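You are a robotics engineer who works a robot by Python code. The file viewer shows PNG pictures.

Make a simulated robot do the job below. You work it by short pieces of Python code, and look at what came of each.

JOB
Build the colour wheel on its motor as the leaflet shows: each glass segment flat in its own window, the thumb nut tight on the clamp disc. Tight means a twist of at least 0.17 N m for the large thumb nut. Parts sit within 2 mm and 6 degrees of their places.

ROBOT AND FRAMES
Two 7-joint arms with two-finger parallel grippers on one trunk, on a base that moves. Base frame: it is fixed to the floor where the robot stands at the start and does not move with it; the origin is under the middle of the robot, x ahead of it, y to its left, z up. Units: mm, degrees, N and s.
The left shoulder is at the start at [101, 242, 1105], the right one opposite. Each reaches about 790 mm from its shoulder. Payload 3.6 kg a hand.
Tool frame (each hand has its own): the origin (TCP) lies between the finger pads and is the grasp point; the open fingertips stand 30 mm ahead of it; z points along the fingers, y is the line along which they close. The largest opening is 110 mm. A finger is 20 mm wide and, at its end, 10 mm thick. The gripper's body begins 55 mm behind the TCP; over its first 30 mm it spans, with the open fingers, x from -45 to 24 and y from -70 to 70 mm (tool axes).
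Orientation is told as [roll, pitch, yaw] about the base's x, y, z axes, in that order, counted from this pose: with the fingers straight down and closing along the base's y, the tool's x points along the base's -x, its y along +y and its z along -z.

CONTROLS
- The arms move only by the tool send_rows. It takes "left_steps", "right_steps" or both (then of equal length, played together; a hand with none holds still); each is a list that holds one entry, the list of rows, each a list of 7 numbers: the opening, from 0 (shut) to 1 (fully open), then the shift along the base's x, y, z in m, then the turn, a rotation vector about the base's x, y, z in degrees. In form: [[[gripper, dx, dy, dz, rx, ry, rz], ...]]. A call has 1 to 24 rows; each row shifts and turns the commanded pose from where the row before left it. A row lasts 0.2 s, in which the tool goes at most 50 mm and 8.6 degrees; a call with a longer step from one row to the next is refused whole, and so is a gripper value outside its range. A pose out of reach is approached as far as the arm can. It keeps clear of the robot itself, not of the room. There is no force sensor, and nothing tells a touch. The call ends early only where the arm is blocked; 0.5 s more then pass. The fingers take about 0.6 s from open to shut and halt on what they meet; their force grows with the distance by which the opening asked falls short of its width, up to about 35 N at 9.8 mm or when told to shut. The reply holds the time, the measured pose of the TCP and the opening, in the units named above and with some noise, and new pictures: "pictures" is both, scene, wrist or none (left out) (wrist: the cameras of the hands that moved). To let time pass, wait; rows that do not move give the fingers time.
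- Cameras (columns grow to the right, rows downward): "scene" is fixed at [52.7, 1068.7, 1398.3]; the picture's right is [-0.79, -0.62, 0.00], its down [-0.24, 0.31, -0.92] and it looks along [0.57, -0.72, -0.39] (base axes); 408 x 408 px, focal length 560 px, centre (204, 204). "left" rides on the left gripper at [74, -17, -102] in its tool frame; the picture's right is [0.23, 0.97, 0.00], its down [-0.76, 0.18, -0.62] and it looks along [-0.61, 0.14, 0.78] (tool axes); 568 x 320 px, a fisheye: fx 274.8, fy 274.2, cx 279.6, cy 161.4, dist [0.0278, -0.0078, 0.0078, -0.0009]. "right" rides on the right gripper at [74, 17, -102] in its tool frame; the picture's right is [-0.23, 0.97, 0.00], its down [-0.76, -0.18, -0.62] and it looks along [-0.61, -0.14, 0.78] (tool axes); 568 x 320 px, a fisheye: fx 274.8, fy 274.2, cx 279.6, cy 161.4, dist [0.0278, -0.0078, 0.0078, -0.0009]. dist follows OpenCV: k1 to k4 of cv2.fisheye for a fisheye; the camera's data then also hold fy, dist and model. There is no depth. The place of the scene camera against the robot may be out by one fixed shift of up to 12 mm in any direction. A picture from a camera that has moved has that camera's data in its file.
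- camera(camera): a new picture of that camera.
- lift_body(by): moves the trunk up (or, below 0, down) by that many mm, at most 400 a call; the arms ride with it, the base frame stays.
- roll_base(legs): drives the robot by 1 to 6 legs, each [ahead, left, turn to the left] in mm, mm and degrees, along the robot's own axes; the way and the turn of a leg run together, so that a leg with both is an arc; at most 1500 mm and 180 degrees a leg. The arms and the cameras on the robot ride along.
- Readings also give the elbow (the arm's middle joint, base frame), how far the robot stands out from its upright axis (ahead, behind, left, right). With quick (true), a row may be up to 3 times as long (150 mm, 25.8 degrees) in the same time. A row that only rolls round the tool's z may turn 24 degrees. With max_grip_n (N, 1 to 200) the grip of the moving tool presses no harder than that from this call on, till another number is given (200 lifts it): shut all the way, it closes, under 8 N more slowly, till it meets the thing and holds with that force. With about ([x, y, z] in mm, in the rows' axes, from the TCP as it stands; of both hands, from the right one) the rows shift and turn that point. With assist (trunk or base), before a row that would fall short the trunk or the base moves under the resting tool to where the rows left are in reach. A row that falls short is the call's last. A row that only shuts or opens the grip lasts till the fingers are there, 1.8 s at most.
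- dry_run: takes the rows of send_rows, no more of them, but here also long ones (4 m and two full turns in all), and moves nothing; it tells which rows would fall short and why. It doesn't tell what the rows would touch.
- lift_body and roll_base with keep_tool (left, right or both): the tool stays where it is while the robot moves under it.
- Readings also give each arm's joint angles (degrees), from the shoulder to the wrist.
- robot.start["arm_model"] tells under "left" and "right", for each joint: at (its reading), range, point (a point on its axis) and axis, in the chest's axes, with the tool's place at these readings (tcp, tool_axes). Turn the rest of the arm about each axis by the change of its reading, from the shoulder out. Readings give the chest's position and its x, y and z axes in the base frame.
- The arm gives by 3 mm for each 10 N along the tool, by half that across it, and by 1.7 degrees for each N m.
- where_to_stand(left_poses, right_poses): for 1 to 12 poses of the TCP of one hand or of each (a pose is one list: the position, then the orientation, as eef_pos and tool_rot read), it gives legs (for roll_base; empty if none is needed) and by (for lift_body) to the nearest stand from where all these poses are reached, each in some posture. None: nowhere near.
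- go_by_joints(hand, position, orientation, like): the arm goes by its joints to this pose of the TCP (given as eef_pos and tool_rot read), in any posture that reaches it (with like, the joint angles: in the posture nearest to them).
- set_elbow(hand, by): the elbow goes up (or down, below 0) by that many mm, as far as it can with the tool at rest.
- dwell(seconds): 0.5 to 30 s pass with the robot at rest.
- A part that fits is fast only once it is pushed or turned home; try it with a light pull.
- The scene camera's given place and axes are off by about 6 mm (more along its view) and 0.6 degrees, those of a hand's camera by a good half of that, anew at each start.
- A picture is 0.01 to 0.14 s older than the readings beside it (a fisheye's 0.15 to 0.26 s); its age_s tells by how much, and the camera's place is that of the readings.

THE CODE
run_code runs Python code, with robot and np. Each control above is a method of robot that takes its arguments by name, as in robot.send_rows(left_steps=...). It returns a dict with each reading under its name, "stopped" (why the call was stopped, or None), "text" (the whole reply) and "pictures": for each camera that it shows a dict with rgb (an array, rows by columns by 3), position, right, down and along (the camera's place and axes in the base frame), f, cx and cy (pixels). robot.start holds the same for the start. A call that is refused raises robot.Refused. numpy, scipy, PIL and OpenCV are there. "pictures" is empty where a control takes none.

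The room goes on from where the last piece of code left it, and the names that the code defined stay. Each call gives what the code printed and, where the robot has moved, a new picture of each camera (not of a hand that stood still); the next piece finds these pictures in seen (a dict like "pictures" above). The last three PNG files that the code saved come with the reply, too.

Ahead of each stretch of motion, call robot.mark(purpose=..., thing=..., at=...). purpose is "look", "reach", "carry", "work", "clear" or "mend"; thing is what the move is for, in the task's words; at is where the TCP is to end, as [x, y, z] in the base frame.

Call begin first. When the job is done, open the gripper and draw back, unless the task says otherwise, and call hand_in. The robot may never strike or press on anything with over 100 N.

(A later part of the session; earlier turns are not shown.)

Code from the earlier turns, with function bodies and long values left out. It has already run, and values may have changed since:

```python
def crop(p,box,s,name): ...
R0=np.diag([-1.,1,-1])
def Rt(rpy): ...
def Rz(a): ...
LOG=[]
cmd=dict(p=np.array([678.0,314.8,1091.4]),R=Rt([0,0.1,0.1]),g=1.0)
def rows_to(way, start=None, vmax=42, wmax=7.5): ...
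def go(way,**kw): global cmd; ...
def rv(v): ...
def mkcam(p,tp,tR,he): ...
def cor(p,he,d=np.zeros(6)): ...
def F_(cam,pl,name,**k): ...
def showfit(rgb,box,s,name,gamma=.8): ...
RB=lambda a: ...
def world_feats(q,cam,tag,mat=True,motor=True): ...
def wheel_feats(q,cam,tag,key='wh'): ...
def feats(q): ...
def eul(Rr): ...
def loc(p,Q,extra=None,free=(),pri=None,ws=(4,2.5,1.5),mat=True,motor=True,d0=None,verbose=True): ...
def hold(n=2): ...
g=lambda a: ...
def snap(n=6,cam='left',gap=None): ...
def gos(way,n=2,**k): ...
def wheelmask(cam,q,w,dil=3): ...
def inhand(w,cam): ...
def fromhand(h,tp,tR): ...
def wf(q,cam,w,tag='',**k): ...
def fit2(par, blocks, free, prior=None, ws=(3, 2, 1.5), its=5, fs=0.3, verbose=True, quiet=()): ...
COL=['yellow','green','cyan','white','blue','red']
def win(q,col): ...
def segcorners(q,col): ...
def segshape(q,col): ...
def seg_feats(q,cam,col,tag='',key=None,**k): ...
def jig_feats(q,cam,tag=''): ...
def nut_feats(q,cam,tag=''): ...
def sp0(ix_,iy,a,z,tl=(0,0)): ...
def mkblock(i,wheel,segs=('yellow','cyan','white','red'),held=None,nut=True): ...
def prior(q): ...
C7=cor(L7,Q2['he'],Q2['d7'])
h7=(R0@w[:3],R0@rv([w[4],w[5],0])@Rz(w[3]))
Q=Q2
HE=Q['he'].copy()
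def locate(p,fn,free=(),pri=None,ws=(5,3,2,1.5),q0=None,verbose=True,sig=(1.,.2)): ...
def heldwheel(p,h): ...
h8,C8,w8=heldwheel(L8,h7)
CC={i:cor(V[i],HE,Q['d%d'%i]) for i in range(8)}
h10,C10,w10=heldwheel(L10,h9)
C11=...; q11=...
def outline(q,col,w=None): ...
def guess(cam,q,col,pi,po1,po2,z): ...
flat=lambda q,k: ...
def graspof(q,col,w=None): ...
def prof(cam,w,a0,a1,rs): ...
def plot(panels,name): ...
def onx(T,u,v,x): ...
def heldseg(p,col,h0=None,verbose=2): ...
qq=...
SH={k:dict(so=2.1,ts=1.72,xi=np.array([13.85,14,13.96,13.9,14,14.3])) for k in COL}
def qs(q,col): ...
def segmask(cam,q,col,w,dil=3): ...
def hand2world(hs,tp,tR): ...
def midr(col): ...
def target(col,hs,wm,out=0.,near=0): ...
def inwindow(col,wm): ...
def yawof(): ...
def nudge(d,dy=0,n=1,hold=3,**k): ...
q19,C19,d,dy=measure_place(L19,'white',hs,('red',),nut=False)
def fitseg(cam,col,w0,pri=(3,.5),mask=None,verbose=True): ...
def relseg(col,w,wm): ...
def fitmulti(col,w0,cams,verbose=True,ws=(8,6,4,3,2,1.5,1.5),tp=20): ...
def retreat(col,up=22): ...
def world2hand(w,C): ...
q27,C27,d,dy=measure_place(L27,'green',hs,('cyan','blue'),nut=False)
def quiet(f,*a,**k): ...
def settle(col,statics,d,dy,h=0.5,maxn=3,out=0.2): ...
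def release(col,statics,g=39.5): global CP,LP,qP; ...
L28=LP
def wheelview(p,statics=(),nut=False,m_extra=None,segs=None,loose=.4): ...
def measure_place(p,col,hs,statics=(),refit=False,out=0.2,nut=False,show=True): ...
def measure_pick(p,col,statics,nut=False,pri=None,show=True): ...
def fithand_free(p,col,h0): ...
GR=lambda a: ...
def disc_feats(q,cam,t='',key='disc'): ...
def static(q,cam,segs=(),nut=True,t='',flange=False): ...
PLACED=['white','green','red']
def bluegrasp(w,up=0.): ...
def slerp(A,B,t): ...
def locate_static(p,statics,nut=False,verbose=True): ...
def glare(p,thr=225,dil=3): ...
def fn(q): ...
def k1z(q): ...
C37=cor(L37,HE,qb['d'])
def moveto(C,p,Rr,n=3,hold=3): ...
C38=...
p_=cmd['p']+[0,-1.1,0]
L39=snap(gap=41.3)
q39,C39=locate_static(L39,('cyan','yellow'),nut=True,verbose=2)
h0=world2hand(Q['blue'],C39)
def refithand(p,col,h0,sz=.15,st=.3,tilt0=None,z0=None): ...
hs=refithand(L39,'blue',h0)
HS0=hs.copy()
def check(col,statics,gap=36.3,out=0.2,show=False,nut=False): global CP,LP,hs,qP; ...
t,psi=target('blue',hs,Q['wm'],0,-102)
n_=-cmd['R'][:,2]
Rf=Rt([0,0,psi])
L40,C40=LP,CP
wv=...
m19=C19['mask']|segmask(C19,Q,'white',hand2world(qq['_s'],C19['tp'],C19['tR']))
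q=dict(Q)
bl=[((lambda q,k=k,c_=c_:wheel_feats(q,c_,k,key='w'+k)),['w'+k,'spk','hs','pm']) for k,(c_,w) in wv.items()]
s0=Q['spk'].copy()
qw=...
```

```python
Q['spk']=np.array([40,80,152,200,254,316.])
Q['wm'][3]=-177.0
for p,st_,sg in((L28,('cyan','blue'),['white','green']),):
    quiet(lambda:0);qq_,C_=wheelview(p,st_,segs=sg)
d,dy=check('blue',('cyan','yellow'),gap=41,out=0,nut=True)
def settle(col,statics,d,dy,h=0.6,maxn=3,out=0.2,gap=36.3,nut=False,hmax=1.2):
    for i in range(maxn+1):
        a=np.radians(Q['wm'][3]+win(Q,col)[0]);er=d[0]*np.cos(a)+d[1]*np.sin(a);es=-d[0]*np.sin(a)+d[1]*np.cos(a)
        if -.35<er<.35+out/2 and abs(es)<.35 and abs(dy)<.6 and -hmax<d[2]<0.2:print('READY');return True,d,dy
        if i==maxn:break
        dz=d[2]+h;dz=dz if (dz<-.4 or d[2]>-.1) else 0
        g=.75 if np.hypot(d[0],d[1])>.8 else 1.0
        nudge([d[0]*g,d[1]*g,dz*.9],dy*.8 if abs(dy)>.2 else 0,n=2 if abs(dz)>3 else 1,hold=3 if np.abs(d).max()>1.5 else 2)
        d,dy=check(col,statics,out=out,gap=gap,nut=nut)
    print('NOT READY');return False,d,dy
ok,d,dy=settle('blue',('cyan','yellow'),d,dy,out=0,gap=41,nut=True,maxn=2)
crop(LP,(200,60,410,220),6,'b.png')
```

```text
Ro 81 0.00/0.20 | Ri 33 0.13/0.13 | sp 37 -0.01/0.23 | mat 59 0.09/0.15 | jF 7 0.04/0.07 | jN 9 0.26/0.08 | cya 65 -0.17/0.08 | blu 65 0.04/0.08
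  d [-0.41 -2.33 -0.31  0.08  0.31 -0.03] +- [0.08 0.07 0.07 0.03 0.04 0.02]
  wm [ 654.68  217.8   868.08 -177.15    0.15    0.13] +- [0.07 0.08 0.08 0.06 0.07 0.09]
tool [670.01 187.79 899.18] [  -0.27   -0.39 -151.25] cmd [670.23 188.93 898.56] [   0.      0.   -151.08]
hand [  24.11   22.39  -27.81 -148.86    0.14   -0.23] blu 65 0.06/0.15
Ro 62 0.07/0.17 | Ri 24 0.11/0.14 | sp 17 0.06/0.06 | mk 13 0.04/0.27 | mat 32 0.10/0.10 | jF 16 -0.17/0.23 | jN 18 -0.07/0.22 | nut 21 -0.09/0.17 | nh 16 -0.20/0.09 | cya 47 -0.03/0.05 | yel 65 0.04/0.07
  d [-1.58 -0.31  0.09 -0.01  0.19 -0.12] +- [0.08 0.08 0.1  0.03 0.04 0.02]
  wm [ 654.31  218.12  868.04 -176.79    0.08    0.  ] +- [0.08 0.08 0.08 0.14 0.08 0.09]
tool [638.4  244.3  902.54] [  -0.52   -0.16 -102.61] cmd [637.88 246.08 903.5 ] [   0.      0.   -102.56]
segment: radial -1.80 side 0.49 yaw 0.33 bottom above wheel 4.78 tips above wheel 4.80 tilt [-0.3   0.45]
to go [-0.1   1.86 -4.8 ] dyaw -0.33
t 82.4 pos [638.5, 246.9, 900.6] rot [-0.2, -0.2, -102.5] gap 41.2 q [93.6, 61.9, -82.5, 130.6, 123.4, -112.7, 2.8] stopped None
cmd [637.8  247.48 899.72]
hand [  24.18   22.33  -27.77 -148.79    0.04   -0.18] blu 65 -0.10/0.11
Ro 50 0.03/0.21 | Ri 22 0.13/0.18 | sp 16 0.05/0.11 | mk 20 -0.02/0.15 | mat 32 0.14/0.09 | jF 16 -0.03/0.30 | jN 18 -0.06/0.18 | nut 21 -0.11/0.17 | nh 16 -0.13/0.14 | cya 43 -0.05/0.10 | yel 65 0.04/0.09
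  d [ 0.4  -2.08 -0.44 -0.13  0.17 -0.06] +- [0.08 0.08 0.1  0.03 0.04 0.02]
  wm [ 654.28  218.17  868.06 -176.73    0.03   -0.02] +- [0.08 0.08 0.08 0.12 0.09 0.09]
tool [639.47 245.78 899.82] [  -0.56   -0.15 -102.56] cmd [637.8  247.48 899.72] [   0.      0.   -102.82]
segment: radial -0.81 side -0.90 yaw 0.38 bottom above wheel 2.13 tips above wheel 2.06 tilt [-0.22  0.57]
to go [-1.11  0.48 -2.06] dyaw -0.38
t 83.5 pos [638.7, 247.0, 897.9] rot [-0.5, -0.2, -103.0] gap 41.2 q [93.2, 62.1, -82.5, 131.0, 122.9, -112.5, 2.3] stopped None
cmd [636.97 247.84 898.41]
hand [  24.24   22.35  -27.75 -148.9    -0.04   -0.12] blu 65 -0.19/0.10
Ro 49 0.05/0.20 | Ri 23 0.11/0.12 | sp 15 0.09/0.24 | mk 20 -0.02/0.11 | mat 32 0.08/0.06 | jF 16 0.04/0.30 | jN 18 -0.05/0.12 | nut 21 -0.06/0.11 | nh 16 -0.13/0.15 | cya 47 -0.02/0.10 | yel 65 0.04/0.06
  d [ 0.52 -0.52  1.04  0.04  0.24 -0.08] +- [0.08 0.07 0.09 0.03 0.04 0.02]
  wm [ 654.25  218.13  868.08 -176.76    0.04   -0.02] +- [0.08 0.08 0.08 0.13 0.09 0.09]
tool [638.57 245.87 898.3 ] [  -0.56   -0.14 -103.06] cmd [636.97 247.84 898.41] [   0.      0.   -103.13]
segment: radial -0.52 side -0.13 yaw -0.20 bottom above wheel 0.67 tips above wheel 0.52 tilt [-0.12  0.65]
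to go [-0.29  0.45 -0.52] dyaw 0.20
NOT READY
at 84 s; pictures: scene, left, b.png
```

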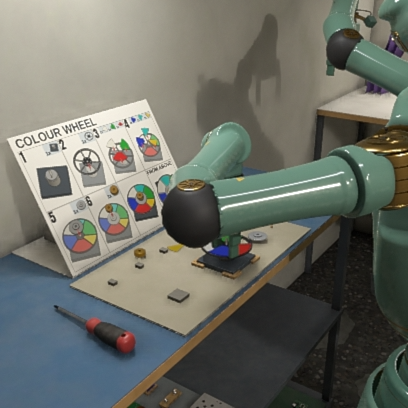

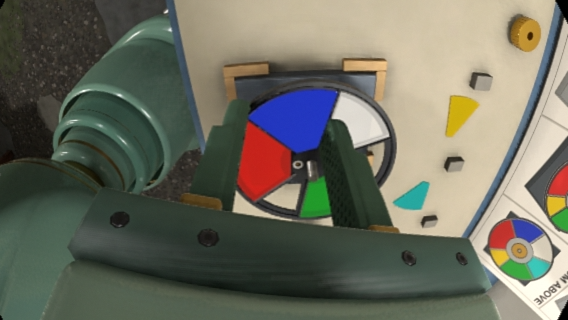

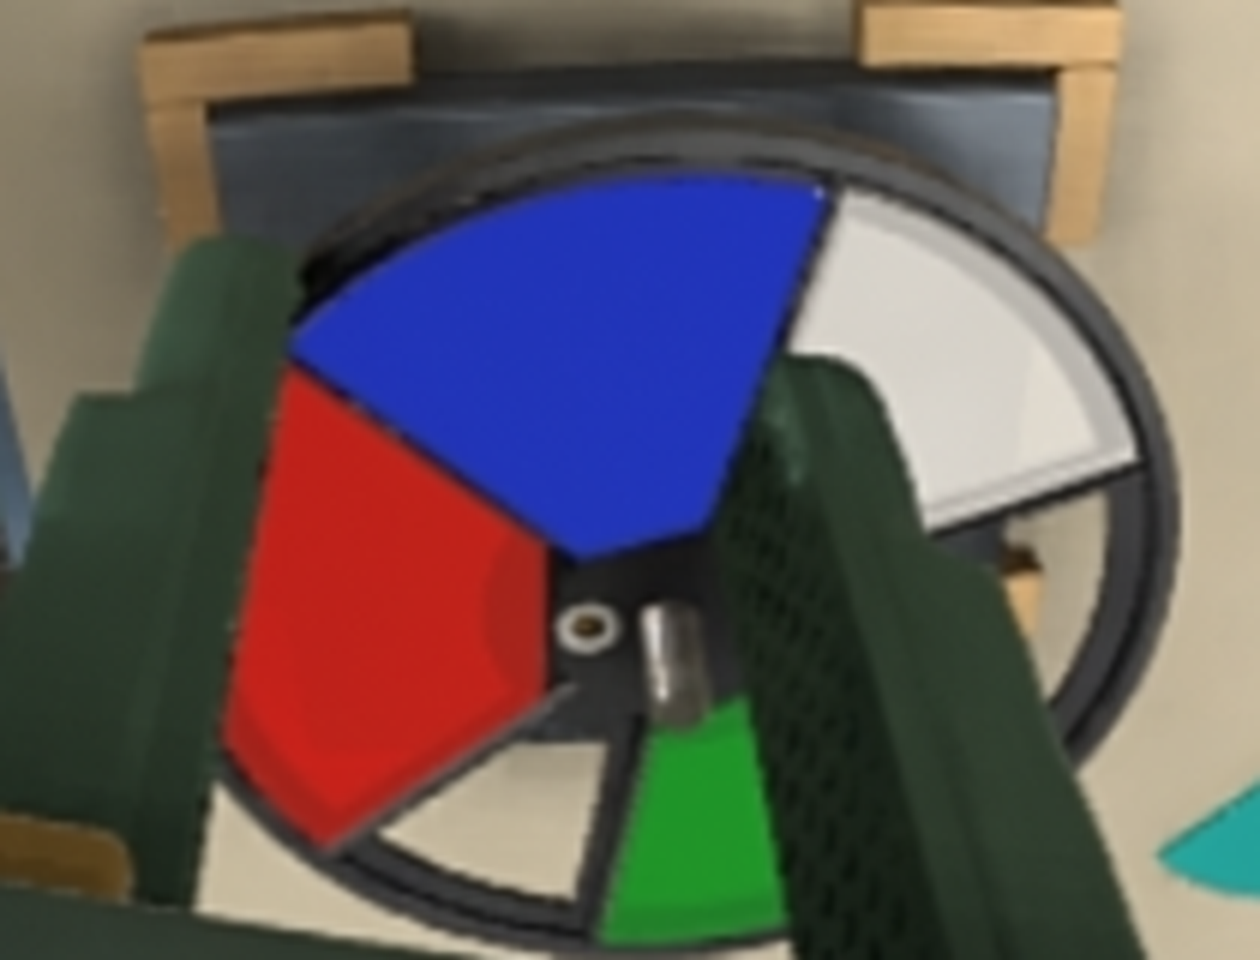

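```python
a=np.radians(Q['wm'][3]+win(Q,'blue')[0]);u=np.array([np.cos(a),np.sin(a),0])
d=d+0.25*u
ok,d,dy=settle('blue',('cyan','yellow'),d,dy,out=0.25,gap=41,nut=True,maxn=2)
crop(LP,(200,60,410,220),6,'b.png')
```

```text
t 84.2 pos [637.5, 246.7, 897.7] rot [-0.5, -0.2, -103.0] gap 41.2 q [93.1, 62.3, -82.5, 131.0, 122.8, -112.5, 2.1] stopped None
cmd [636.61 248.53 898.41]
hand [  24.25   22.37  -27.75 -148.83   -0.05   -0.13] blu 65 -0.20/0.10
Ro 45 0.05/0.15 | Ri 23 0.10/0.09 | sp 16 0.06/0.09 | mk 20 -0.07/0.11 | mat 32 0.09/0.05 | jF 15 0.07/0.14 | jN 18 -0.00/0.20 | nut 20 -0.08/0.13 | nh 16 -0.12/0.17 | cya 47 -0.04/0.08 | yel 65 0.03/0.07
  d [-0.25 -0.23 -0.62  0.01  0.18 -0.12] +- [0.08 0.08 0.09 0.03 0.03 0.02]
  wm [ 654.27  218.15  868.09 -176.76   -0.07    0.02] +- [0.08 0.08 0.08 0.13 0.09 0.09]
tool [637.6  246.76 897.95] [  -0.5    -0.15 -103.08] cmd [636.61 248.53 898.41] [   0.      0.   -103.13]
segment: radial 0.57 side 0.54 yaw -0.15 bottom above wheel 0.30 tips above wheel 0.15 tilt [-0.15  0.6 ]
to go [ 0.61 -0.14 -0.15] dyaw 0.15
t 84.9 pos [637.5, 246.7, 897.7] rot [-0.5, -0.2, -103.0] gap 41.2 q [93.1, 62.3, -82.5, 131.0, 122.8, -112.4, 2.1] stopped None
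cmd [637.22 248.39 898.41]
hand [  24.26   22.34  -27.75 -148.87   -0.05   -0.13] blu 65 -0.20/0.10
Ro 45 0.04/0.12 | Ri 23 0.19/0.16 | sp 18 0.05/0.11 | mk 20 -0.05/0.11 | mat 32 0.07/0.10 | jF 15 -0.00/0.24 | jN 18 0.01/0.23 | nut 20 -0.05/0.14 | nh 16 -0.15/0.14 | cya 47 -0.06/0.08 | yel 65 0.04/0.07
  d [-0.22 -0.27 -0.8   0.01  0.14 -0.11] +- [0.08 0.08 0.09 0.03 0.03 0.02]
  wm [ 654.22  218.17  868.1  -176.66   -0.11    0.06] +- [0.07 0.08 0.08 0.13 0.09 0.09]
tool [637.54 246.72 897.77] [  -0.47   -0.14 -103.06] cmd [637.22 248.39 898.41] [   0.      0.   -103.13]
segment: radial 0.53 side 0.49 yaw -0.28 bottom above wheel 0.11 tips above wheel -0.04 tilt [-0.15  0.56]
to go [ 0.55 -0.11  0.04] dyaw 0.28
NOT READY
at 85 s; pictures: scene, b.png
```

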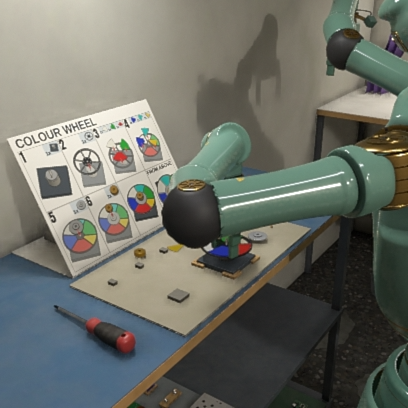

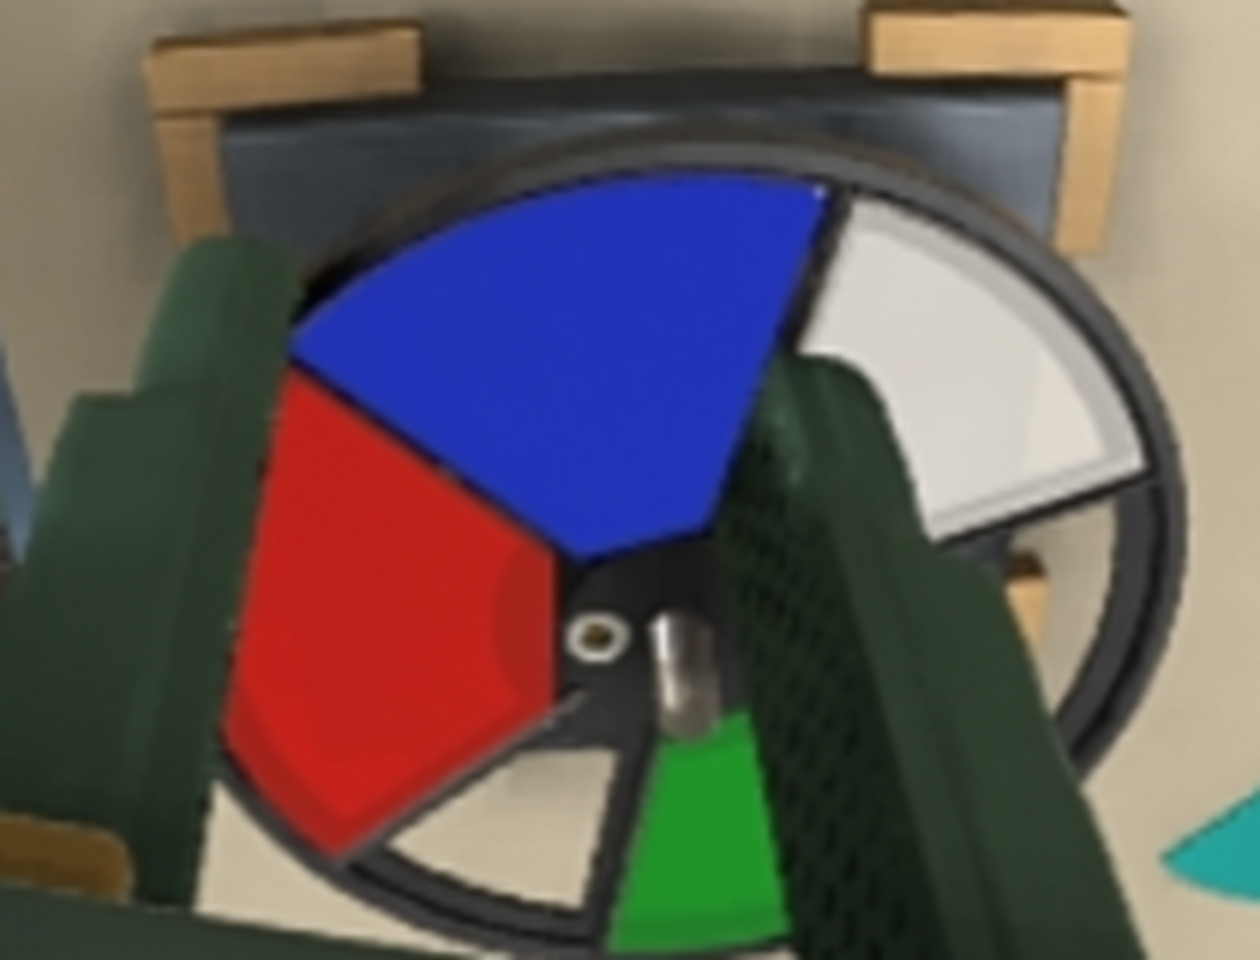

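```python
nudge([0.4,-0.1,0.3],0.1,hold=2)
d,dy=check('blue',('cyan','yellow'),gap=41,out=0.25,nut=True)
```

```text
t 85.6 pos [638.0, 246.8, 898.1] rot [-0.5, -0.3, -103.0] gap 41.2 q [93.3, 62.2, -82.5, 130.8, 123.0, -112.6, 2.1] stopped None
cmd [637.62 248.29 898.71]
hand [  24.27   22.33  -27.75 -148.9    -0.06   -0.11] blu 65 -0.22/0.13
Ro 41 0.07/0.16 | Ri 23 0.13/0.11 | sp 19 0.04/0.17 | mk 20 -0.05/0.15 | mat 32 0.08/0.08 | jF 15 0.03/0.31 | jN 18 -0.03/0.20 | nut 20 -0.04/0.13 | nh 16 -0.12/0.09 | cya 47 -0.03/0.10 | yel 65 0.05/0.08
  d [ 0.4  -0.41 -0.29  0.    0.26 -0.09] +- [0.08 0.08 0.09 0.03 0.04 0.02]
  wm [ 654.23  218.19  868.1  -176.77   -0.     -0.01] +- [0.08 0.08 0.08 0.13 0.09 0.09]
tool [638.08 246.82 898.25] [  -0.56   -0.16 -103.06] cmd [637.62 248.29 898.71] [   0.      0.   -103.03]
segment: radial 0.45 side 0.08 yaw -0.19 bottom above wheel 0.60 tips above wheel 0.45 tilt [-0.12  0.67]
to go [ 0.14 -0.17 -0.45] dyaw 0.19
at 86 s; pictures: scene
```

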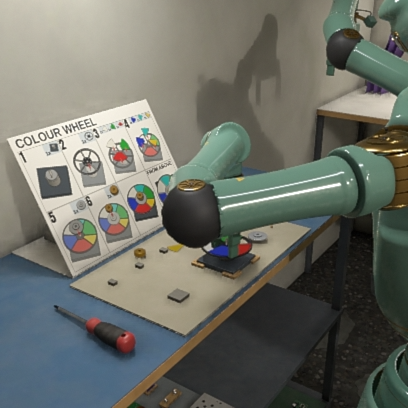

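```python
robot.mark(purpose="clear",thing="blue glass segment",at=(cmd['p']+[0,0,24]).round(1).tolist())
p_=cmd['p'].copy()
r=go([(p_,cmd['R'],45.),(p_+[0,0,22],cmd['R'],None,2),(p_+[0,0,22],cmd['R'],None,2)])
L41=snap(gap=45)
q41,C41=wheelview(L41,('cyan','yellow'),nut=True,segs=PLACED+['blue'])
for k in PLACED+['blue']:
    w=fitseg(C41,k,inwindow(k,q41['wm']),pri=(3,1.),mask=L41['mask'],verbose=False);relseg(k,w,q41['wm'])
crop(L41,(200,40,410,200),6,'b.png')
```

```text
t 86.8 pos [638.4, 246.2, 919.4] rot [-0.1, 0.2, -103.0] gap 45.3 q [97.0, 62.1, -82.2, 131.2, 127.6, -115.1, 4.1] stopped None
cmd [637.62 248.29 920.71]
Ro 67 0.03/0.19 | Ri 21 0.12/0.19 | sp 19 0.03/0.27 | mk 20 -0.18/0.15 | mat 33 0.07/0.08 | jF 17 -0.17/0.26 | jN 18 -0.07/0.16 | nut 21 -0.08/0.14 | nh 16 -0.10/0.08 | cya 46 -0.03/0.09 | yel 65 0.07/0.08
  d [-0.06 -0.89 -0.42  0.07  0.14 -0.11] +- [0.09 0.09 0.11 0.03 0.04 0.02]
  wm [ 654.35  218.17  868.05 -176.63    0.08    0.03] +- [0.08 0.08 0.09 0.13 0.09 0.1 ]
tool [638.18 246.64 919.01] [  -0.26    0.21 -103.08] cmd [637.62 248.29 920.71] [   0.      0.   -103.03]
white radial -0.04 side 0.15 top 0.75 yaw 0.21 corner heights [0.09 1.02 1.41 0.18]
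green radial 0.71 side -0.71 top -0.07 yaw -0.02 corner heights [-0.16 -0.51  0.34  0.08]
red radial -0.14 side 0.38 top 0.27 yaw -0.85 corner heights [ 0.03  1.35 -0.43 -0.52]
blue radial 0.14 side -0.48 top 0.25 yaw -0.84 corner heights [ 0.42  0.44 -0.07  0.29]
at 87 s; pictures: scene, left, b.png
```

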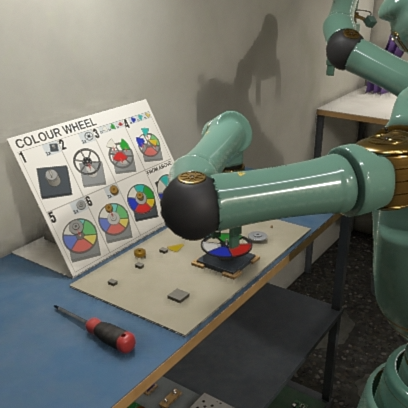

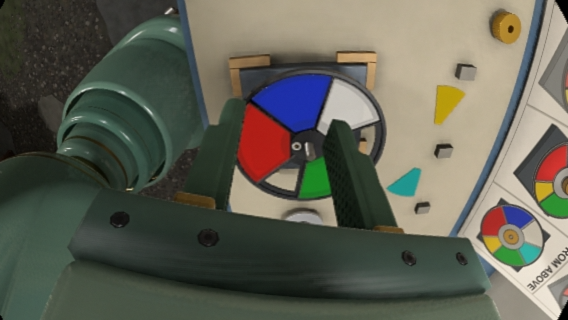

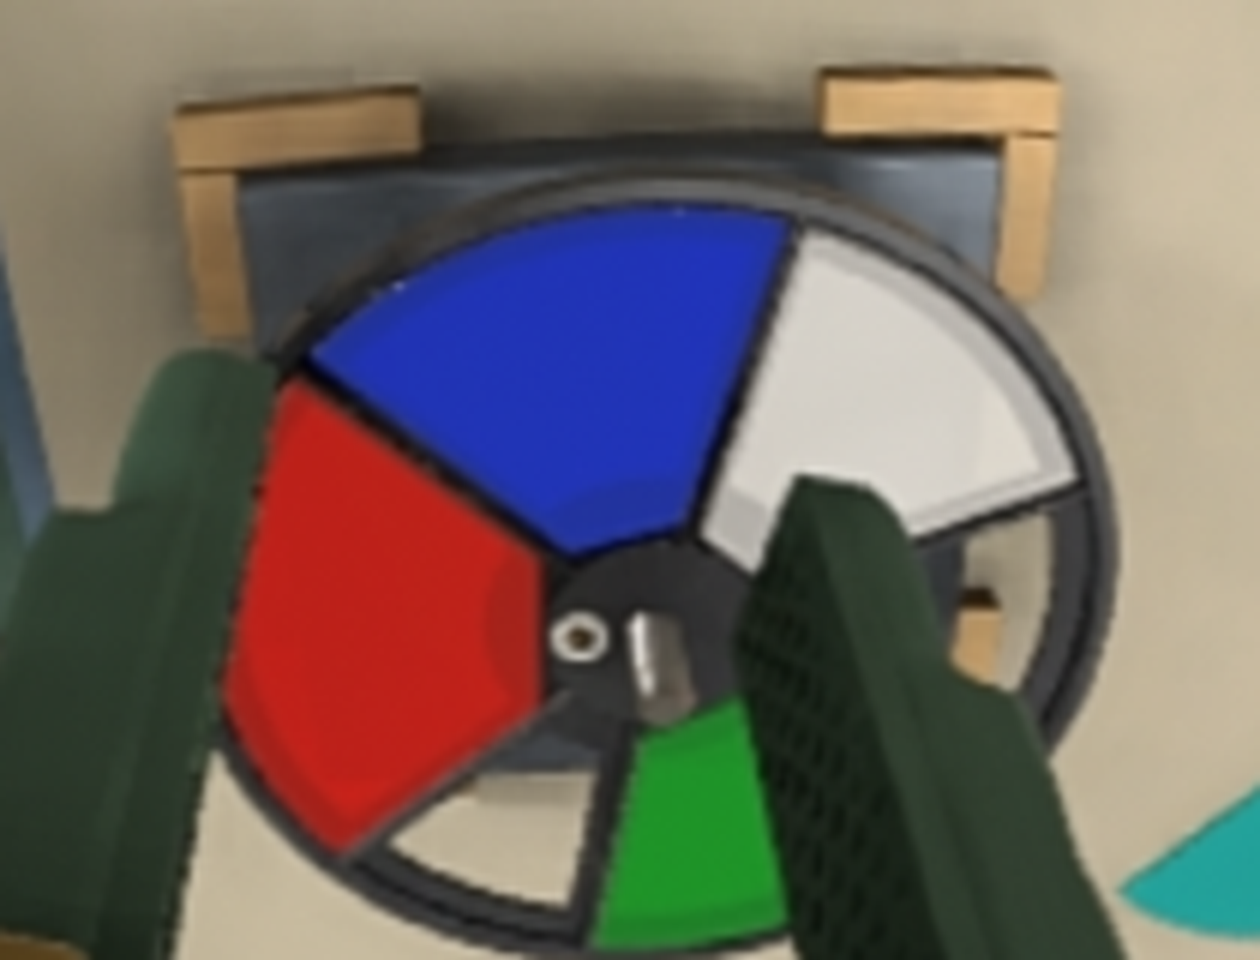

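```python
PLACED=['white','green','red','blue'];Q['wm']=q41['wm'].copy()
def sidegrasp(col,w,sg,near):
    al=win(Q,col)[1]/2;K=segcorners(qs(Q,col),col)[0]@Rz(-sg*al).T
    opp=K[1] if sg>0 else K[2];sd=K[3] if sg>0 else K[0]
    mid=w[:3]+Rz(w[3]+sg*al)@[opp[0],(opp[1]+sd[1])/2,0];psi=w[3]+sg*al;psi+=180*np.round((near-psi)/180)
    return mid,psi,abs(opp[1]-sd[1])
for k in('cyan','yellow'):
    cams_={'41':C41,'40':C40,'37':C37,'38':C38,'10':C10,'27':C27}
    q=qs(Q,k);x0=q['xi'].copy()
    qk=fit2(q,[(lambda q:[f for n,c_ in cams_.items() for f in seg_feats(q,c_,k,n)],None)],[k,'so','xi'],lambda q:[q[k][4:]/.02,(q[k][2]-827.58)/.02,(q['xi']-x0)/1],ws=(2,1.5,1.5),verbose=2)
    Q[k]=qk[k].copy();SH[k]=dict(SH[k],so=float(qk['so']),xi=qk['xi'])
gc,pc,wc=sidegrasp('cyan',Q['cyan'],1,-90);gy,py,wy=sidegrasp('yellow',Q['yellow'],-1,60);print(gc,pc,wc,gy,py,wy)
def dry_yaw(way):
    # way with unwrapped yaws; splits long turns
    s=dict(cmd);y=yawof();y+=360*np.round((way[0][1]-y)/360);W=[];p=cmd['p']
    for pos,yy in way:
        n=int(np.ceil(abs(yy-y)/100)) or 1
        for i in range(1,n+1):W.append((p+(np.array(pos)-p)*i/n,y+(yy-y)*i/n,None))
        p=np.array(pos,float);y=yy
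    rows,_=rows_to(W,vmax=400,wmax=101);print(len(rows),robot.dry_run(left_steps=[rows])['text'])
dry_yaw([([*gc[:2],900],pc),([*gc[:2],856],pc),([690,215,925],23),([690,215,898],23),([*gy[:2],900],py),([*gy[:2],856],py),([635,190,925],py-200),([635,190,898],py-200)])
robot.mark(purpose="reach",thing="cyan glass segment",at=[*gc[:2].round(1),855.6])
r=gos([([720,175,922],-92,42),([*gc[:2],890],pc,None),([*gc[:2],867],pc,None,3)],n=3)
L42=snap(gap=42)
q42,C42,_=measure_pick(L42,'cyan',('yellow','disc'))
gc,pc,wc=sidegrasp('cyan',q42['cyan'],1,-90);print(gc-C42['tp'],pc-eul(C42['tR'])[2])
```

```text
cyan [ 775.11  175.35  827.57 -107.47    0.      0.  ] +- [0.07 0.04 0.02 0.12 0.02 0.02]
  so 1.98 +- [0.03]
  xi [13.85 14.   13.94 13.9  14.   14.3 ] +- [1.   1.   0.07 1.   1.   1.  ]
  yellow [773.   201.03 827.58  82.87   0.     0.  ] +- [0.09 0.04 0.02 0.14 0.02 0.02]
  so 2.13 +- [0.03]
  xi [14.01 14.   13.96 13.9  14.   14.3 ] +- [0.08 1.   1.   1.   1.   1.  ]
[760.34383484 138.58981642 827.56995148] -83.46511366811258 33.740146162661645 [776.55831224 243.65338533 827.58188691] 62.86608622607518 28.28178211061862
10 every row is in reach
t 89.1 pos [760.1, 136.4, 866.3] rot [0.1, 0.0, -83.5] gap 42.6 q [92.8, 32.7, -85.0, 97.9, 116.9, -110.2, 16.9] stopped None
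cmd [760.34 138.59 867.  ]
mat 28 0.85/0.40 | jF 15 -0.01/0.19 | jN 6 -0.04/0.18 | dF 33 -0.07/0.16 | dN 27 -0.02/0.23 | bN 19 -0.20/0.32 | dh 20 0.07/0.13 | cya 65 -0.26/0.15
  d [-0.49 -1.82  0.09  0.04  0.23 -0.21] +- [0.07 0.09 0.06 0.07 0.05 0.04]
  cyan [ 775.36  175.62  827.61 -107.69   -0.     -0.  ] +- [0.13 0.11 0.05 0.21 0.02 0.02]
tool [760.02 137.05 865.66] [ -0.11   0.11 -83.59] cmd [760.34 138.59 867.  ] [  0.     0.   -83.47]
grasp [765.66 145.21 827.61] rel [  5.64   8.17 -38.05] yaw in hand -24.1
[  0.4269572    1.87859395 -38.05444477] -0.09797094029607933
at 89 s; pictures: scene, left, a.png
```

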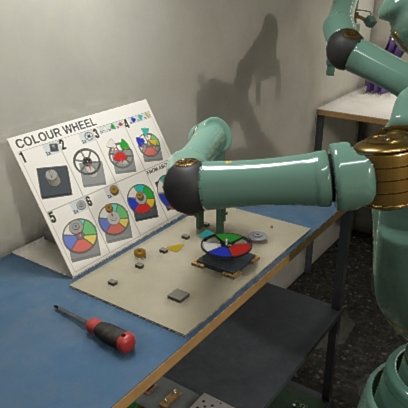

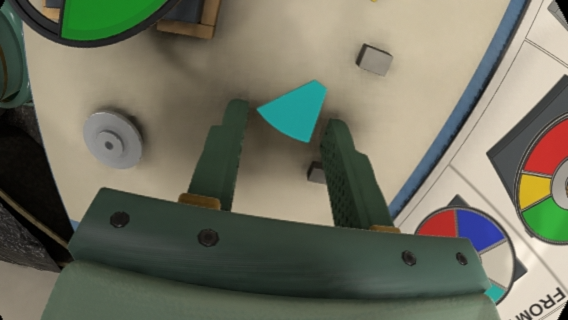

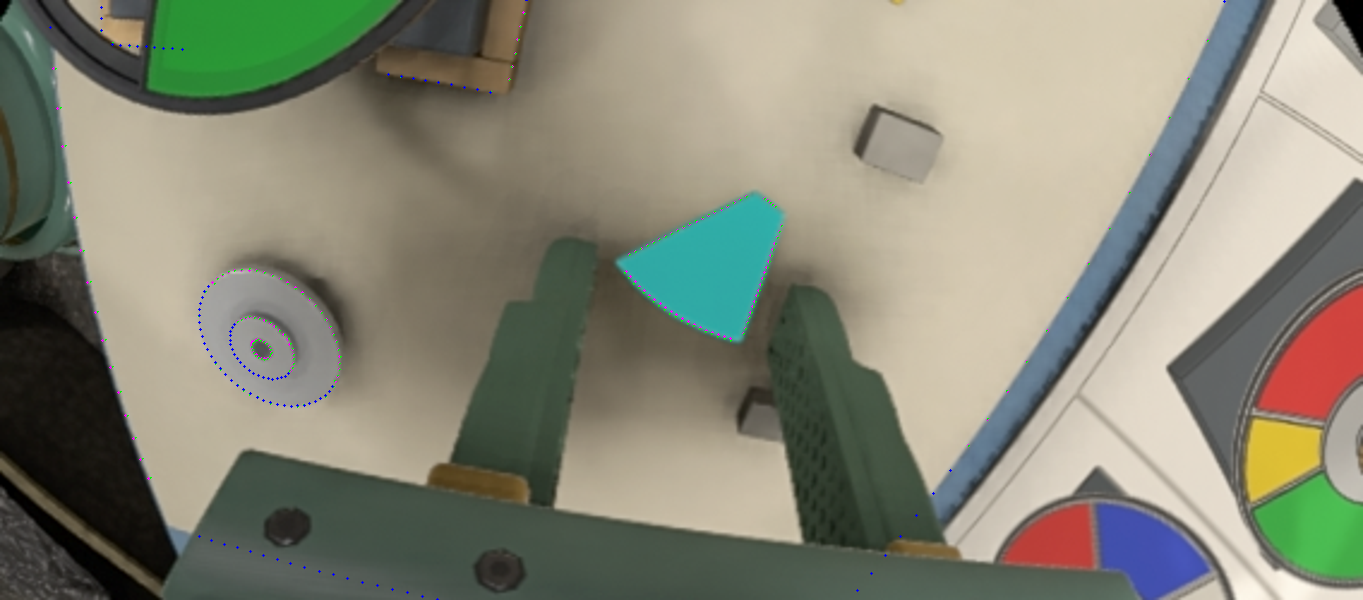

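```python
Q['cyan']=q42['cyan'].copy()
p_=cmd['p']+[0.4,1.5,0]
r=gos([(p_+[0,0,-5],cmd['R'],None,2),(p_+[0,0,-10.9],cmd['R'],None,2)],n=3)
L43=snap(gap=42.5)
q43,C43,_=measure_pick(L43,'cyan',('disc',),show=False)
gc,pc,wc=sidegrasp('cyan',q43['cyan'],1,-90);print(gc-C43['tp'],pc-eul(C43['tR'])[2],'moved',C43['tp']-C42['tp'])
```

```text
t 90.6 pos [760.7, 138.6, 856.1] rot [0.0, 0.0, -83.5] gap 42.6 q [91.4, 32.7, -85.0, 97.2, 115.3, -109.3, 15.8] stopped None
cmd [760.74 140.09 856.1 ]
mat 28 0.53/0.76 | jF 15 -0.03/0.16 | jN 6 -0.00/0.18 | dF 33 -0.03/0.08 | dN 26 -0.05/0.21 | bN 20 -0.31/0.32 | dh 20 -0.06/0.15 | cya 65 -0.26/0.13
  d [-0.39 -1.88  0.46 -0.    0.11 -0.12] +- [0.06 0.08 0.05 0.06 0.04 0.04]
  cyan [ 775.23  175.71  827.61 -107.46   -0.     -0.  ] +- [0.13 0.11 0.05 0.21 0.02 0.02]
tool [760.92 138.3  855.51] [ -0.13   0.05 -83.56] cmd [760.74 140.09 856.1 ] [  0.     0.   -83.47]
grasp [765.65 145.26 827.61] rel [  4.73   6.95 -27.9 ] yaw in hand -23.9
[ -0.46080421   0.64491698 -27.90218705] 0.09683564639274778 moved [  0.90126298   1.25928032 -10.15193151]
at 91 s; pictures: scene, left
```

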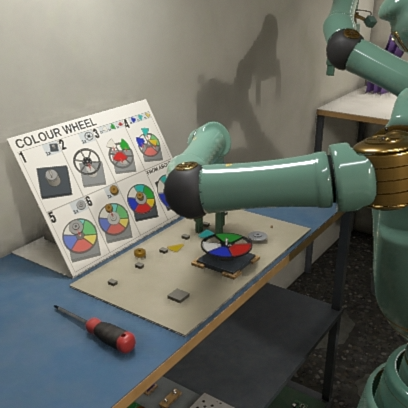

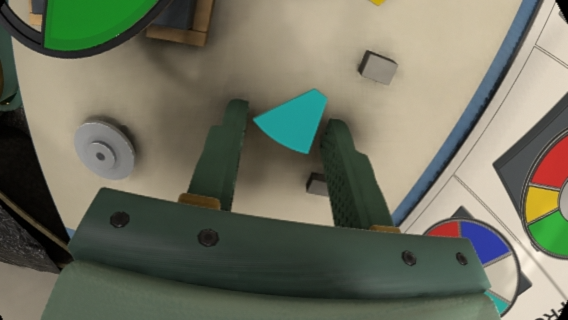

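```python
def grip_and_fit(col,qk,Ck,width):
    global hs,HS0
    r=go([(cmd['p'],cmd['R'],0.)],max_grip_n=7)
    p=snap(gap=width);crop(p,(190,50,400,200),6,'b.png')
    if abs(r['left_finger_gap']-width)>1.6:print('NOT HELD');return False
    h0=world2hand(qk[col],Ck);h0[2]=-29.7+1.72;h0[4:]=0
    hs=refithand(p,col,h0,.05,.2);hs=fithand_free(p,col,hs);hs[2]=h0[2];HS0=hs.copy();HS0[4:]=0
    return True
if grip_and_fit('cyan',q43,C43,34.1):
    t,psi=target('cyan',hs,Q['wm'],0.35,23);print(t,psi)
    robot.mark(purpose="carry",thing="cyan glass segment",at=[*t.round(1),898])
    r=gos([(cmd['p']+[0,0,10],cmd['R'],None,2),([748,160,915],-55,None),([*(t+[10,-8]),926],psi-10,None),([*t,920],psi,None),([*t,903.5],psi,None,3)],n=3,max_grip_n=10)
    d,dy=check('cyan',('yellow','disc'),gap=34,out=0.35,show=True,nut=True)
```

```text
t 91.6 pos [761.9, 138.6, 856.2] rot [0.0, 0.0, -83.6] gap 33.9 q [91.4, 32.7, -85.0, 97.1, 115.4, -109.4, 15.7] stopped None
cmd [760.74 140.09 856.1 ]
cya 65 -0.39/0.23
  _s [-34.96  18.98 -27.94 -23.84   0.03  -0.65] +- [0.08 0.12 0.05 0.22 0.19 0.16]
cya 65 -0.02/0.12
  _s [-34.56  18.73 -27.94 -23.8   -0.02  -0.51] +- [0.13 0.1  0.05 0.18 0.24 0.23]
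  so 1.61 +- [0.05]
  xi [13.85 14.   13.52 13.9  14.   14.3 ] +- [0.5  0.5  0.12 0.5  0.5  0.5 ]
[693.43677503 214.55688955] 23.17511230576465
t 96.5 pos [692.6, 214.1, 902.0] rot [0.2, -0.1, 23.0] gap 33.9 q [113.2, 50.3, -104.8, 118.4, 121.8, -97.1, 119.7] stopped None
cmd [693.44 214.56 903.5 ]
hand [-34.42  18.67 -27.98 -23.48  -0.08   0.1 ] cya 65 0.03/0.11
Ro 55 0.01/0.10 | sp 5 -0.06/0.12 | mk 20 0.33/1.06 | mat 50 -0.01/0.08 | jF 9 0.09/0.13 | yel 27 0.07/0.08
  d [ 0.16 -0.15  0.95  0.   -0.04 -0.12] +- [0.15 0.09 0.1  0.04 0.05 0.04]
  wm [ 654.08  217.71  868.02 -176.73   -0.11    0.  ] +- [0.13 0.1  0.09 0.16 0.1  0.11]
tool [693.16 213.76 901.66] [ 0.13 -0.09 22.96] cmd [693.44 214.56 903.5 ] [ 0.    0.   23.18]
segment: radial 0.53 side 0.01 yaw 0.20 bottom above wheel 3.93 tips above wheel 3.93 tilt [0.04 0.03]
to go [-0.18 -0.01 -3.93] dyaw -0.20
at 97 s; pictures: scene, left, b.png, a.png
```

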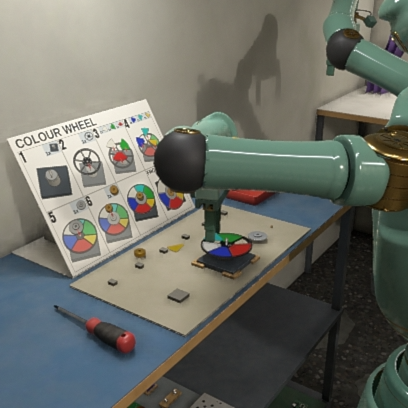

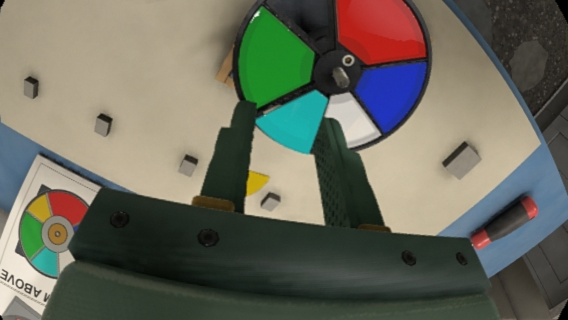

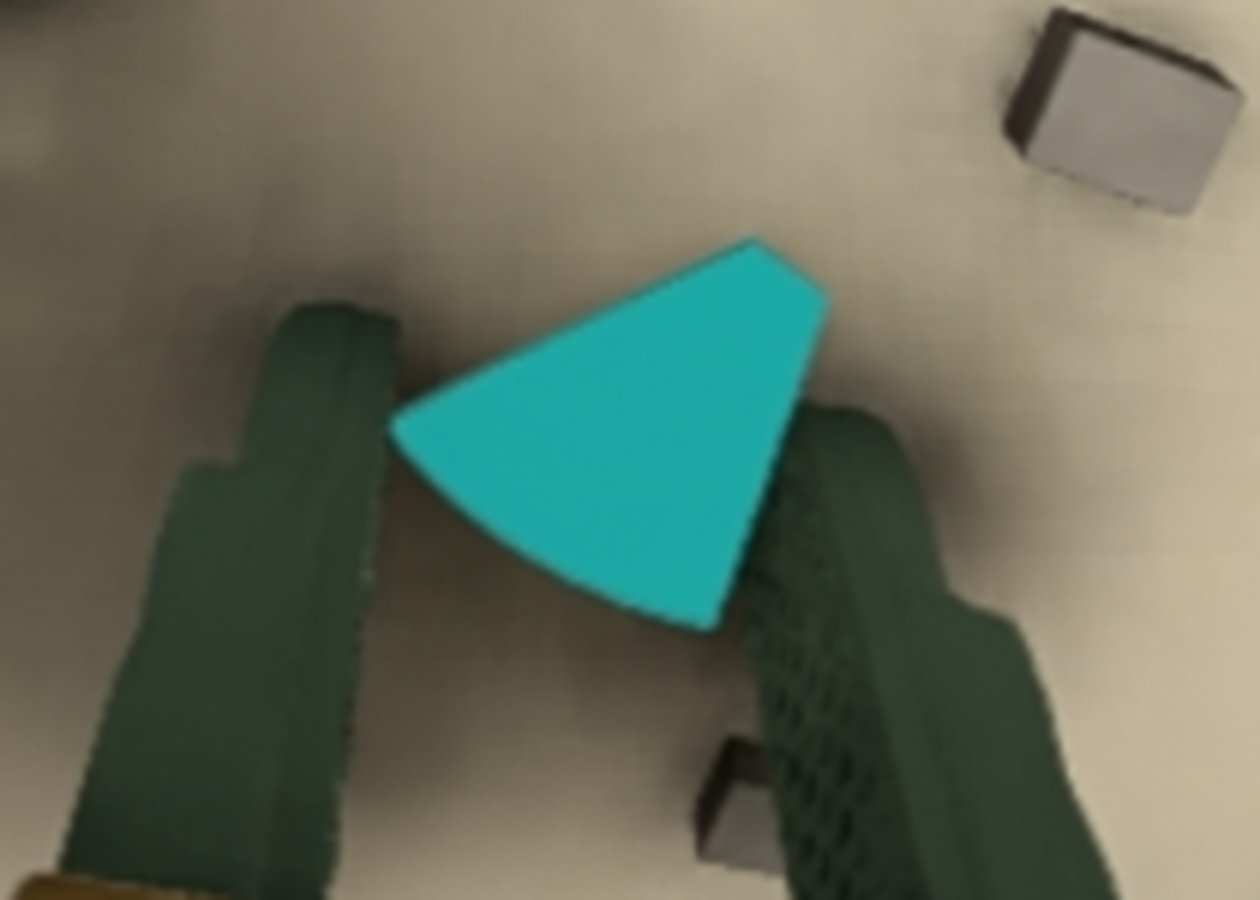

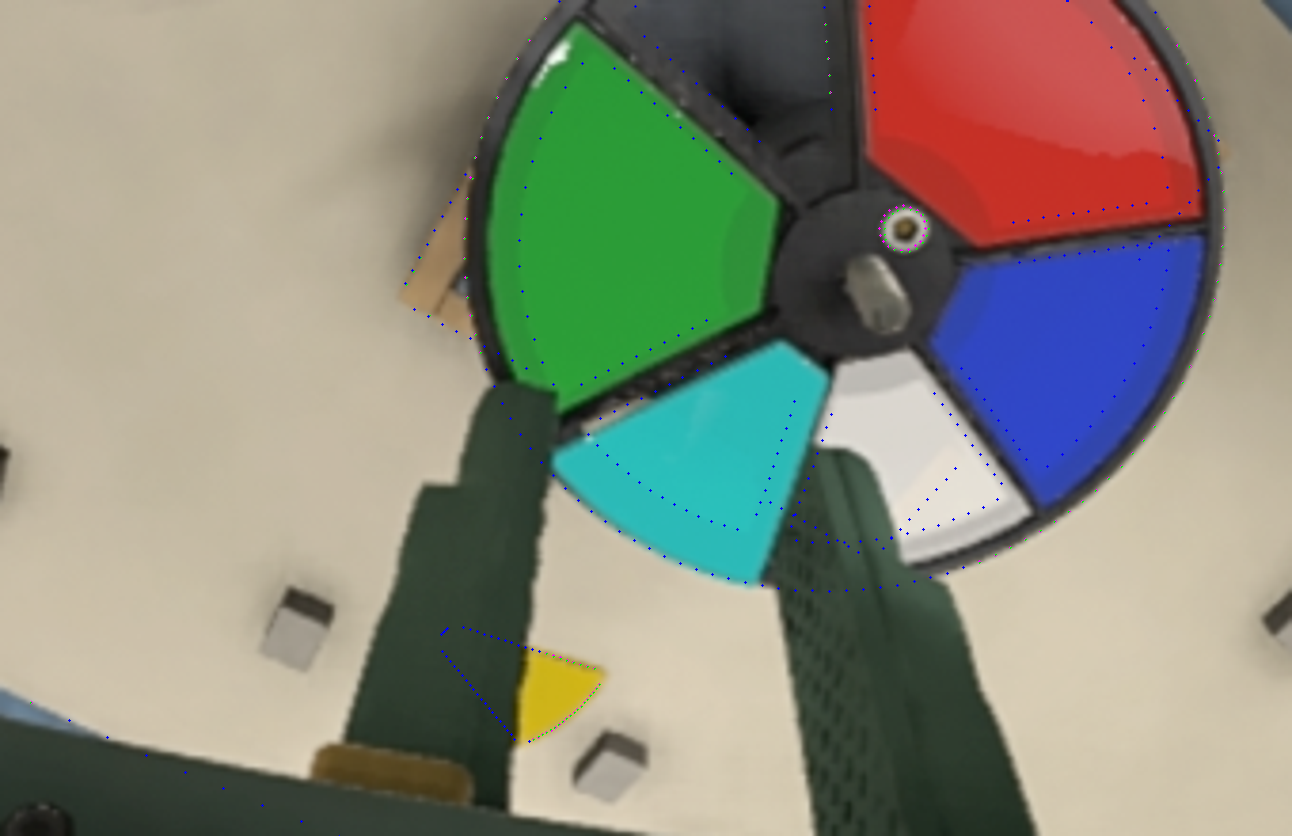

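```python
L44,C44=LP,CP
for i,p in enumerate(LOG):
    if i>=24:print(i,p['cmd']['p'].round(1),eul(p['cmd']['R'])[2].round(1),p.get('gap'),end=' | ')
```

```text
24 [781.4 428.1 864.3] -176.9 43 | 25 [781.4 428.7 865.1] -176.9 36.4 | 26 [670.6 189.4 917. ] -150.6 36.3 | 27 [669.5 189.2 900. ] -151.1 36.3 | 28 [669.4 190.5 897.6] -151.1 36.3 | 29 [670.2 188.9 898.6] -151.1 39.5 | 30 [621.1  20.7 867. ] -71.3 43 | 31 [621.6  22.9 856.8] -71.3 43.4 | 32 [621.6  22.9 856.8] -71.3 26 | 33 [621.6  22.9 856.8] -71.3 9 | 34 [616.4  55.9 869. ] -77.0 41 | 35 [617.8  56.8 858.7] -75.2 41 | 36 [615.9  59.1 857.4] -75.2 41 | 37 [615.9  59.1 857.4] -75.2 36.3 | 38 [614.9  62.1 881.4] -75.2 36.3 | 39 [621.9 212.7 917. ] -89.3 36.3 | 40 [620.6 215.  899.7] -88.8 36.3 | 41 [622.7 214.6 898.1] -88.8 36.3 | 42 [622.6 213.8 898.1] -88.8 36.3 | 43 [620.8 213.8 899.1] -88.8 39.5 | 44 [779.2  20.5 875. ] 1.1 50 | 45 [784.5  20.5 863. ] 0.7 50 | 46 [784.5  19.4 863. ] 0.7 41.3 | 47 [637.9 246.1 903.5] -102.6 41 | 48 [637.9 246.1 903.5] -102.6 41 | 49 [637.8 247.5 899.7] -102.8 41 | 50 [637.  247.8 898.4] -103.1 41 | 51 [636.6 248.5 898.4] -103.1 41 | 52 [637.2 248.4 898.4] -103.1 41 | 53 [637.6 248.3 898.7] -103.0 41 | 54 [637.6 248.3 920.7] -103.0 45 | 55 [760.3 138.6 867. ] -83.5 42 | 56 [760.7 140.1 856.1] -83.5 42.5 | 57 [760.7 140.1 856.1] -83.5 34.1 | 58 [693.4 214.6 903.5] 23.2 34 |
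at 97 s; pictures: none, as the robot has not moved
```

```python
WM=np.array([654.3,218.1,868.05,-177.0,0,0])
def seat_feats(q,cam,col,t=''):
    s_=q['s_'+col]   # radial, side, yaw, so, xi, Rs
    qq={**q,'so':s_[3],'xi':np.ones(6)*s_[4],'Rs':s_[5],'ts':q['tse']};wm=q['wm'];a=wm[3]+win(q,col)[0]
    qq['_s']=np.array([*(wm[:3]+rv([wm[4],wm[5],0])@Rz(a)@[s_[0],s_[1],q['zs']]),a+s_[2],wm[4],wm[5]])
    return seg_feats(qq,cam,col,t,key='_s')
def asm_feats(q,cam,segs,t='',mp=None):
    o=wheel_feats(q,cam,t,key='wm')
    for f in o:
        if f['name'] in(t+'Ri',t+'sp') and mp is not None:f['mask']=mp
    for k in segs:o+=seat_feats(q,dict(cam,mask=cam['mask']|cam['gl']) if k!='white' else cam,k,t)
    return o
def prep(p,segs,held=None,extra=None):
    c_=cor(p,HE);m=p['mask'].copy()
    if held:m|=segmask(c_,Q,held[0],hand2world(np.array(held[1],float),c_['tp'],c_['tR']))
    if extra is not None:m|=extra
    return dict(p,mask=m,gl=glare(p))
def mpmask(C,segs):
    mp=C['mask'].copy()
    for k in segs:mp|=segmask(C,Q,k,inwindow(k,WM),dil=2)
    return mp
hg=('green',[-.3,-31.65,-27.8,89.7,0,0]);hr=('red',[-4.75,31.7,-28,-90.2,0,0]);hb=('blue',[24.15,22.35,-27.8,-148.9,0,0]);hc=('cyan',hs.copy())
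VW={26:(['white'],hg,('cyan','blue')),27:(['white'],hg,('cyan','blue')),29:(['white','green'],None,('cyan','blue')),39:(['white','green'],hr,('cyan','yellow')),41:(['white','green'],hr,('cyan','yellow')),
    43:(['white','green','red'],None,('cyan','yellow')),47:(['white','green','red'],hb,('cyan','yellow')),54:(['white','green','red','blue'],None,('cyan','yellow')),58:(['white','green','red','blue'],hc,('yellow',))}
q=dict(Q,wm=WM,tse=.5,zs=0.);bl=[];PV={}
for k in COL:q['s_'+k]=np.array([0,0,0,1.65,13.5,49.9])
for i,(sg,held,st_) in VW.items():
    p=prep(LOG[i],sg,held);(qi,Ci),_=quiet(wheelview,LOG[i],st_,False,p['mask'],sg)
    d_=qi['d'].copy();d_[:3]+=WM[:3]-qi['wm'][:3];q['e%d'%i]=d_;PV[i]=(p,mpmask(cor(p,HE,d_),sg),qi['d'].copy())
    bl.append(((lambda q,i=i,sg=sg:asm_feats(q,cor(PV[i][0],HE,q['e%d'%i]),sg,str(i),PV[i][1])),['e%d'%i,'tse','zs']+['s_'+k for k in sg]))
SP=lambda q,ks:[(q['s_'+k]-[0,0,0,1.65,13.5,49.9])/[.6,.6,.8,.3,.4,.3] for k in ks]
qa=fit2(q,bl,['e%d'%i for i in VW]+['tse','zs']+['s_'+k for k in PLACED],lambda q:SP(q,PLACED)+[(q['e%d'%i][3:5]-PV[i][2][3:5])/.08 for i in VW]+[(q['e%d'%i][5]-PV[i][2][5])/.3 for i in VW],ws=(3,2,1.5,1.5))
showfit(L44['rgb'],(210,0,450,170),5.4,'a.png')
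```

```text
26Ro 65 -0.02/0.16 | 26Ri 29 -0.02/0.18 | 26sp 32 0.02/0.30 | 26mk 6 -0.21/0.25 | 26whi 65 -0.02/0.11 | 27Ro 70 0.00/0.17 | 27Ri 32 0.02/0.23 | 27sp 43 -0.08/0.23 | 27whi 65 -0.02/0.10 | 29Ro 80 0.02/0.21 | 29Ri 33 0.11/0.15 | 29sp 37 -0.05/0.24 | 29whi 65 -0.01/0.14 | 29gre 59 -0.12/0.10 | 39Ro 79 -0.00/0.17 | 39Ri 20 0.07/0.07 | 39sp 28 -0.16/0.37 | 39mk 6 0.21/0.03 | 39whi 65 0.07/0.12 | 39gre 29 0.08/0.07 | 41Ro 86 0.01/0.14 | 41Ri 27 0.14/0.06 | 41sp 33 -0.15/0.29 | 41whi 65 0.06/0.13 | 41gre 22 -0.04/0.14 | 43Ro 88 0.06/0.16 | 43Ri 28 0.13/0.11 | 43sp 37 -0.10/0.28 | 43whi 65 0.08/0.16 | 43gre 21 0.02/0.17 | 43red 60 0.03/0.12 | 47Ro 64 0.09/0.16 | 47Ri 24 0.12/0.15 | 47sp 19 0.03/0.07 | 47mk 13 -0.08/0.36 | 47whi 28 -0.07/0.10 | 47gre 28 0.11/0.11 | 47red 28 0.01/0.08 | 54Ro 68 0.03/0.15 | 54Ri 21 0.14/0.21 | 54sp 14 0.05/0.13 | 54mk 20 -0.20/0.17 | 54whi 51 -0.09/0.15 | 54gre 31 0.05/0.07 | 54red 51 -0.02/0.07 | 54blu 65 -0.05/0.10 | 58Ro 55 0.03/0.11 | 58sp 5 -0.14/0.09 | 58mk 20 0.32/1.01 | 58whi 30 -0.05/0.10 | 58gre 58 0.04/0.08 | 58red 45 -0.02/0.09 | 58blu 65 0.03/0.12
  e26 [-0.83 -0.73  1.1   0.11  0.2  -0.11] +- [0.08 0.07 0.1  0.06 0.07 0.06]
  e27 [-1.58 -1.22 -0.41  0.06  0.26 -0.15] +- [0.06 0.05 0.08 0.06 0.07 0.05]
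  e29 [-0.87 -2.01 -0.21  0.02  0.1   0.05] +- [0.05 0.04 0.06 0.05 0.06 0.04]
  e39 [ 0.49 -1.76  0.69 -0.07  0.05 -0.06] +- [0.06 0.09 0.1  0.07 0.06 0.06]
  e41 [-0.21 -0.43  0.49  0.02  0.06 -0.21] +- [0.05 0.07 0.08 0.06 0.05 0.05]
  e43 [ 0.72  0.08  0.13 -0.13  0.1  -0.4 ] +- [0.04 0.06 0.07 0.06 0.05 0.04]
  e47 [-1.68 -0.3   0.18  0.    0.13 -0.2 ] +- [0.1  0.06 0.11 0.06 0.06 0.08]
  e54 [-0.12 -0.82 -0.39  0.02  0.1  -0.28] +- [0.08 0.06 0.1  0.06 0.06 0.05]
  e58 [ 0.28  0.09  1.05  0.06 -0.12 -0.27] +- [0.05 0.06 0.09 0.06 0.06 0.04]
  tse 0.08 +- [0.09]
  zs -0.26 +- [0.04]
  s_white [-0.43 -0.27  0.35  1.37 13.13 50.12] +- [0.2  0.04 0.06 0.09 0.2  0.2 ]
  s_green [ 0.06 -0.35  0.04  1.46 13.14 50.06] +- [0.2  0.06 0.08 0.12 0.2  0.19]
  s_red [-0.27  0.13 -0.11  1.48 13.17 50.12] +- [0.19 0.06 0.09 0.13 0.19 0.18]
  s_blue [-0.09  0.05 -0.75  1.41 13.16 50.16] +- [0.21 0.08 0.11 0.11 0.21 0.2 ]
at 97 s; pictures: a.png
```

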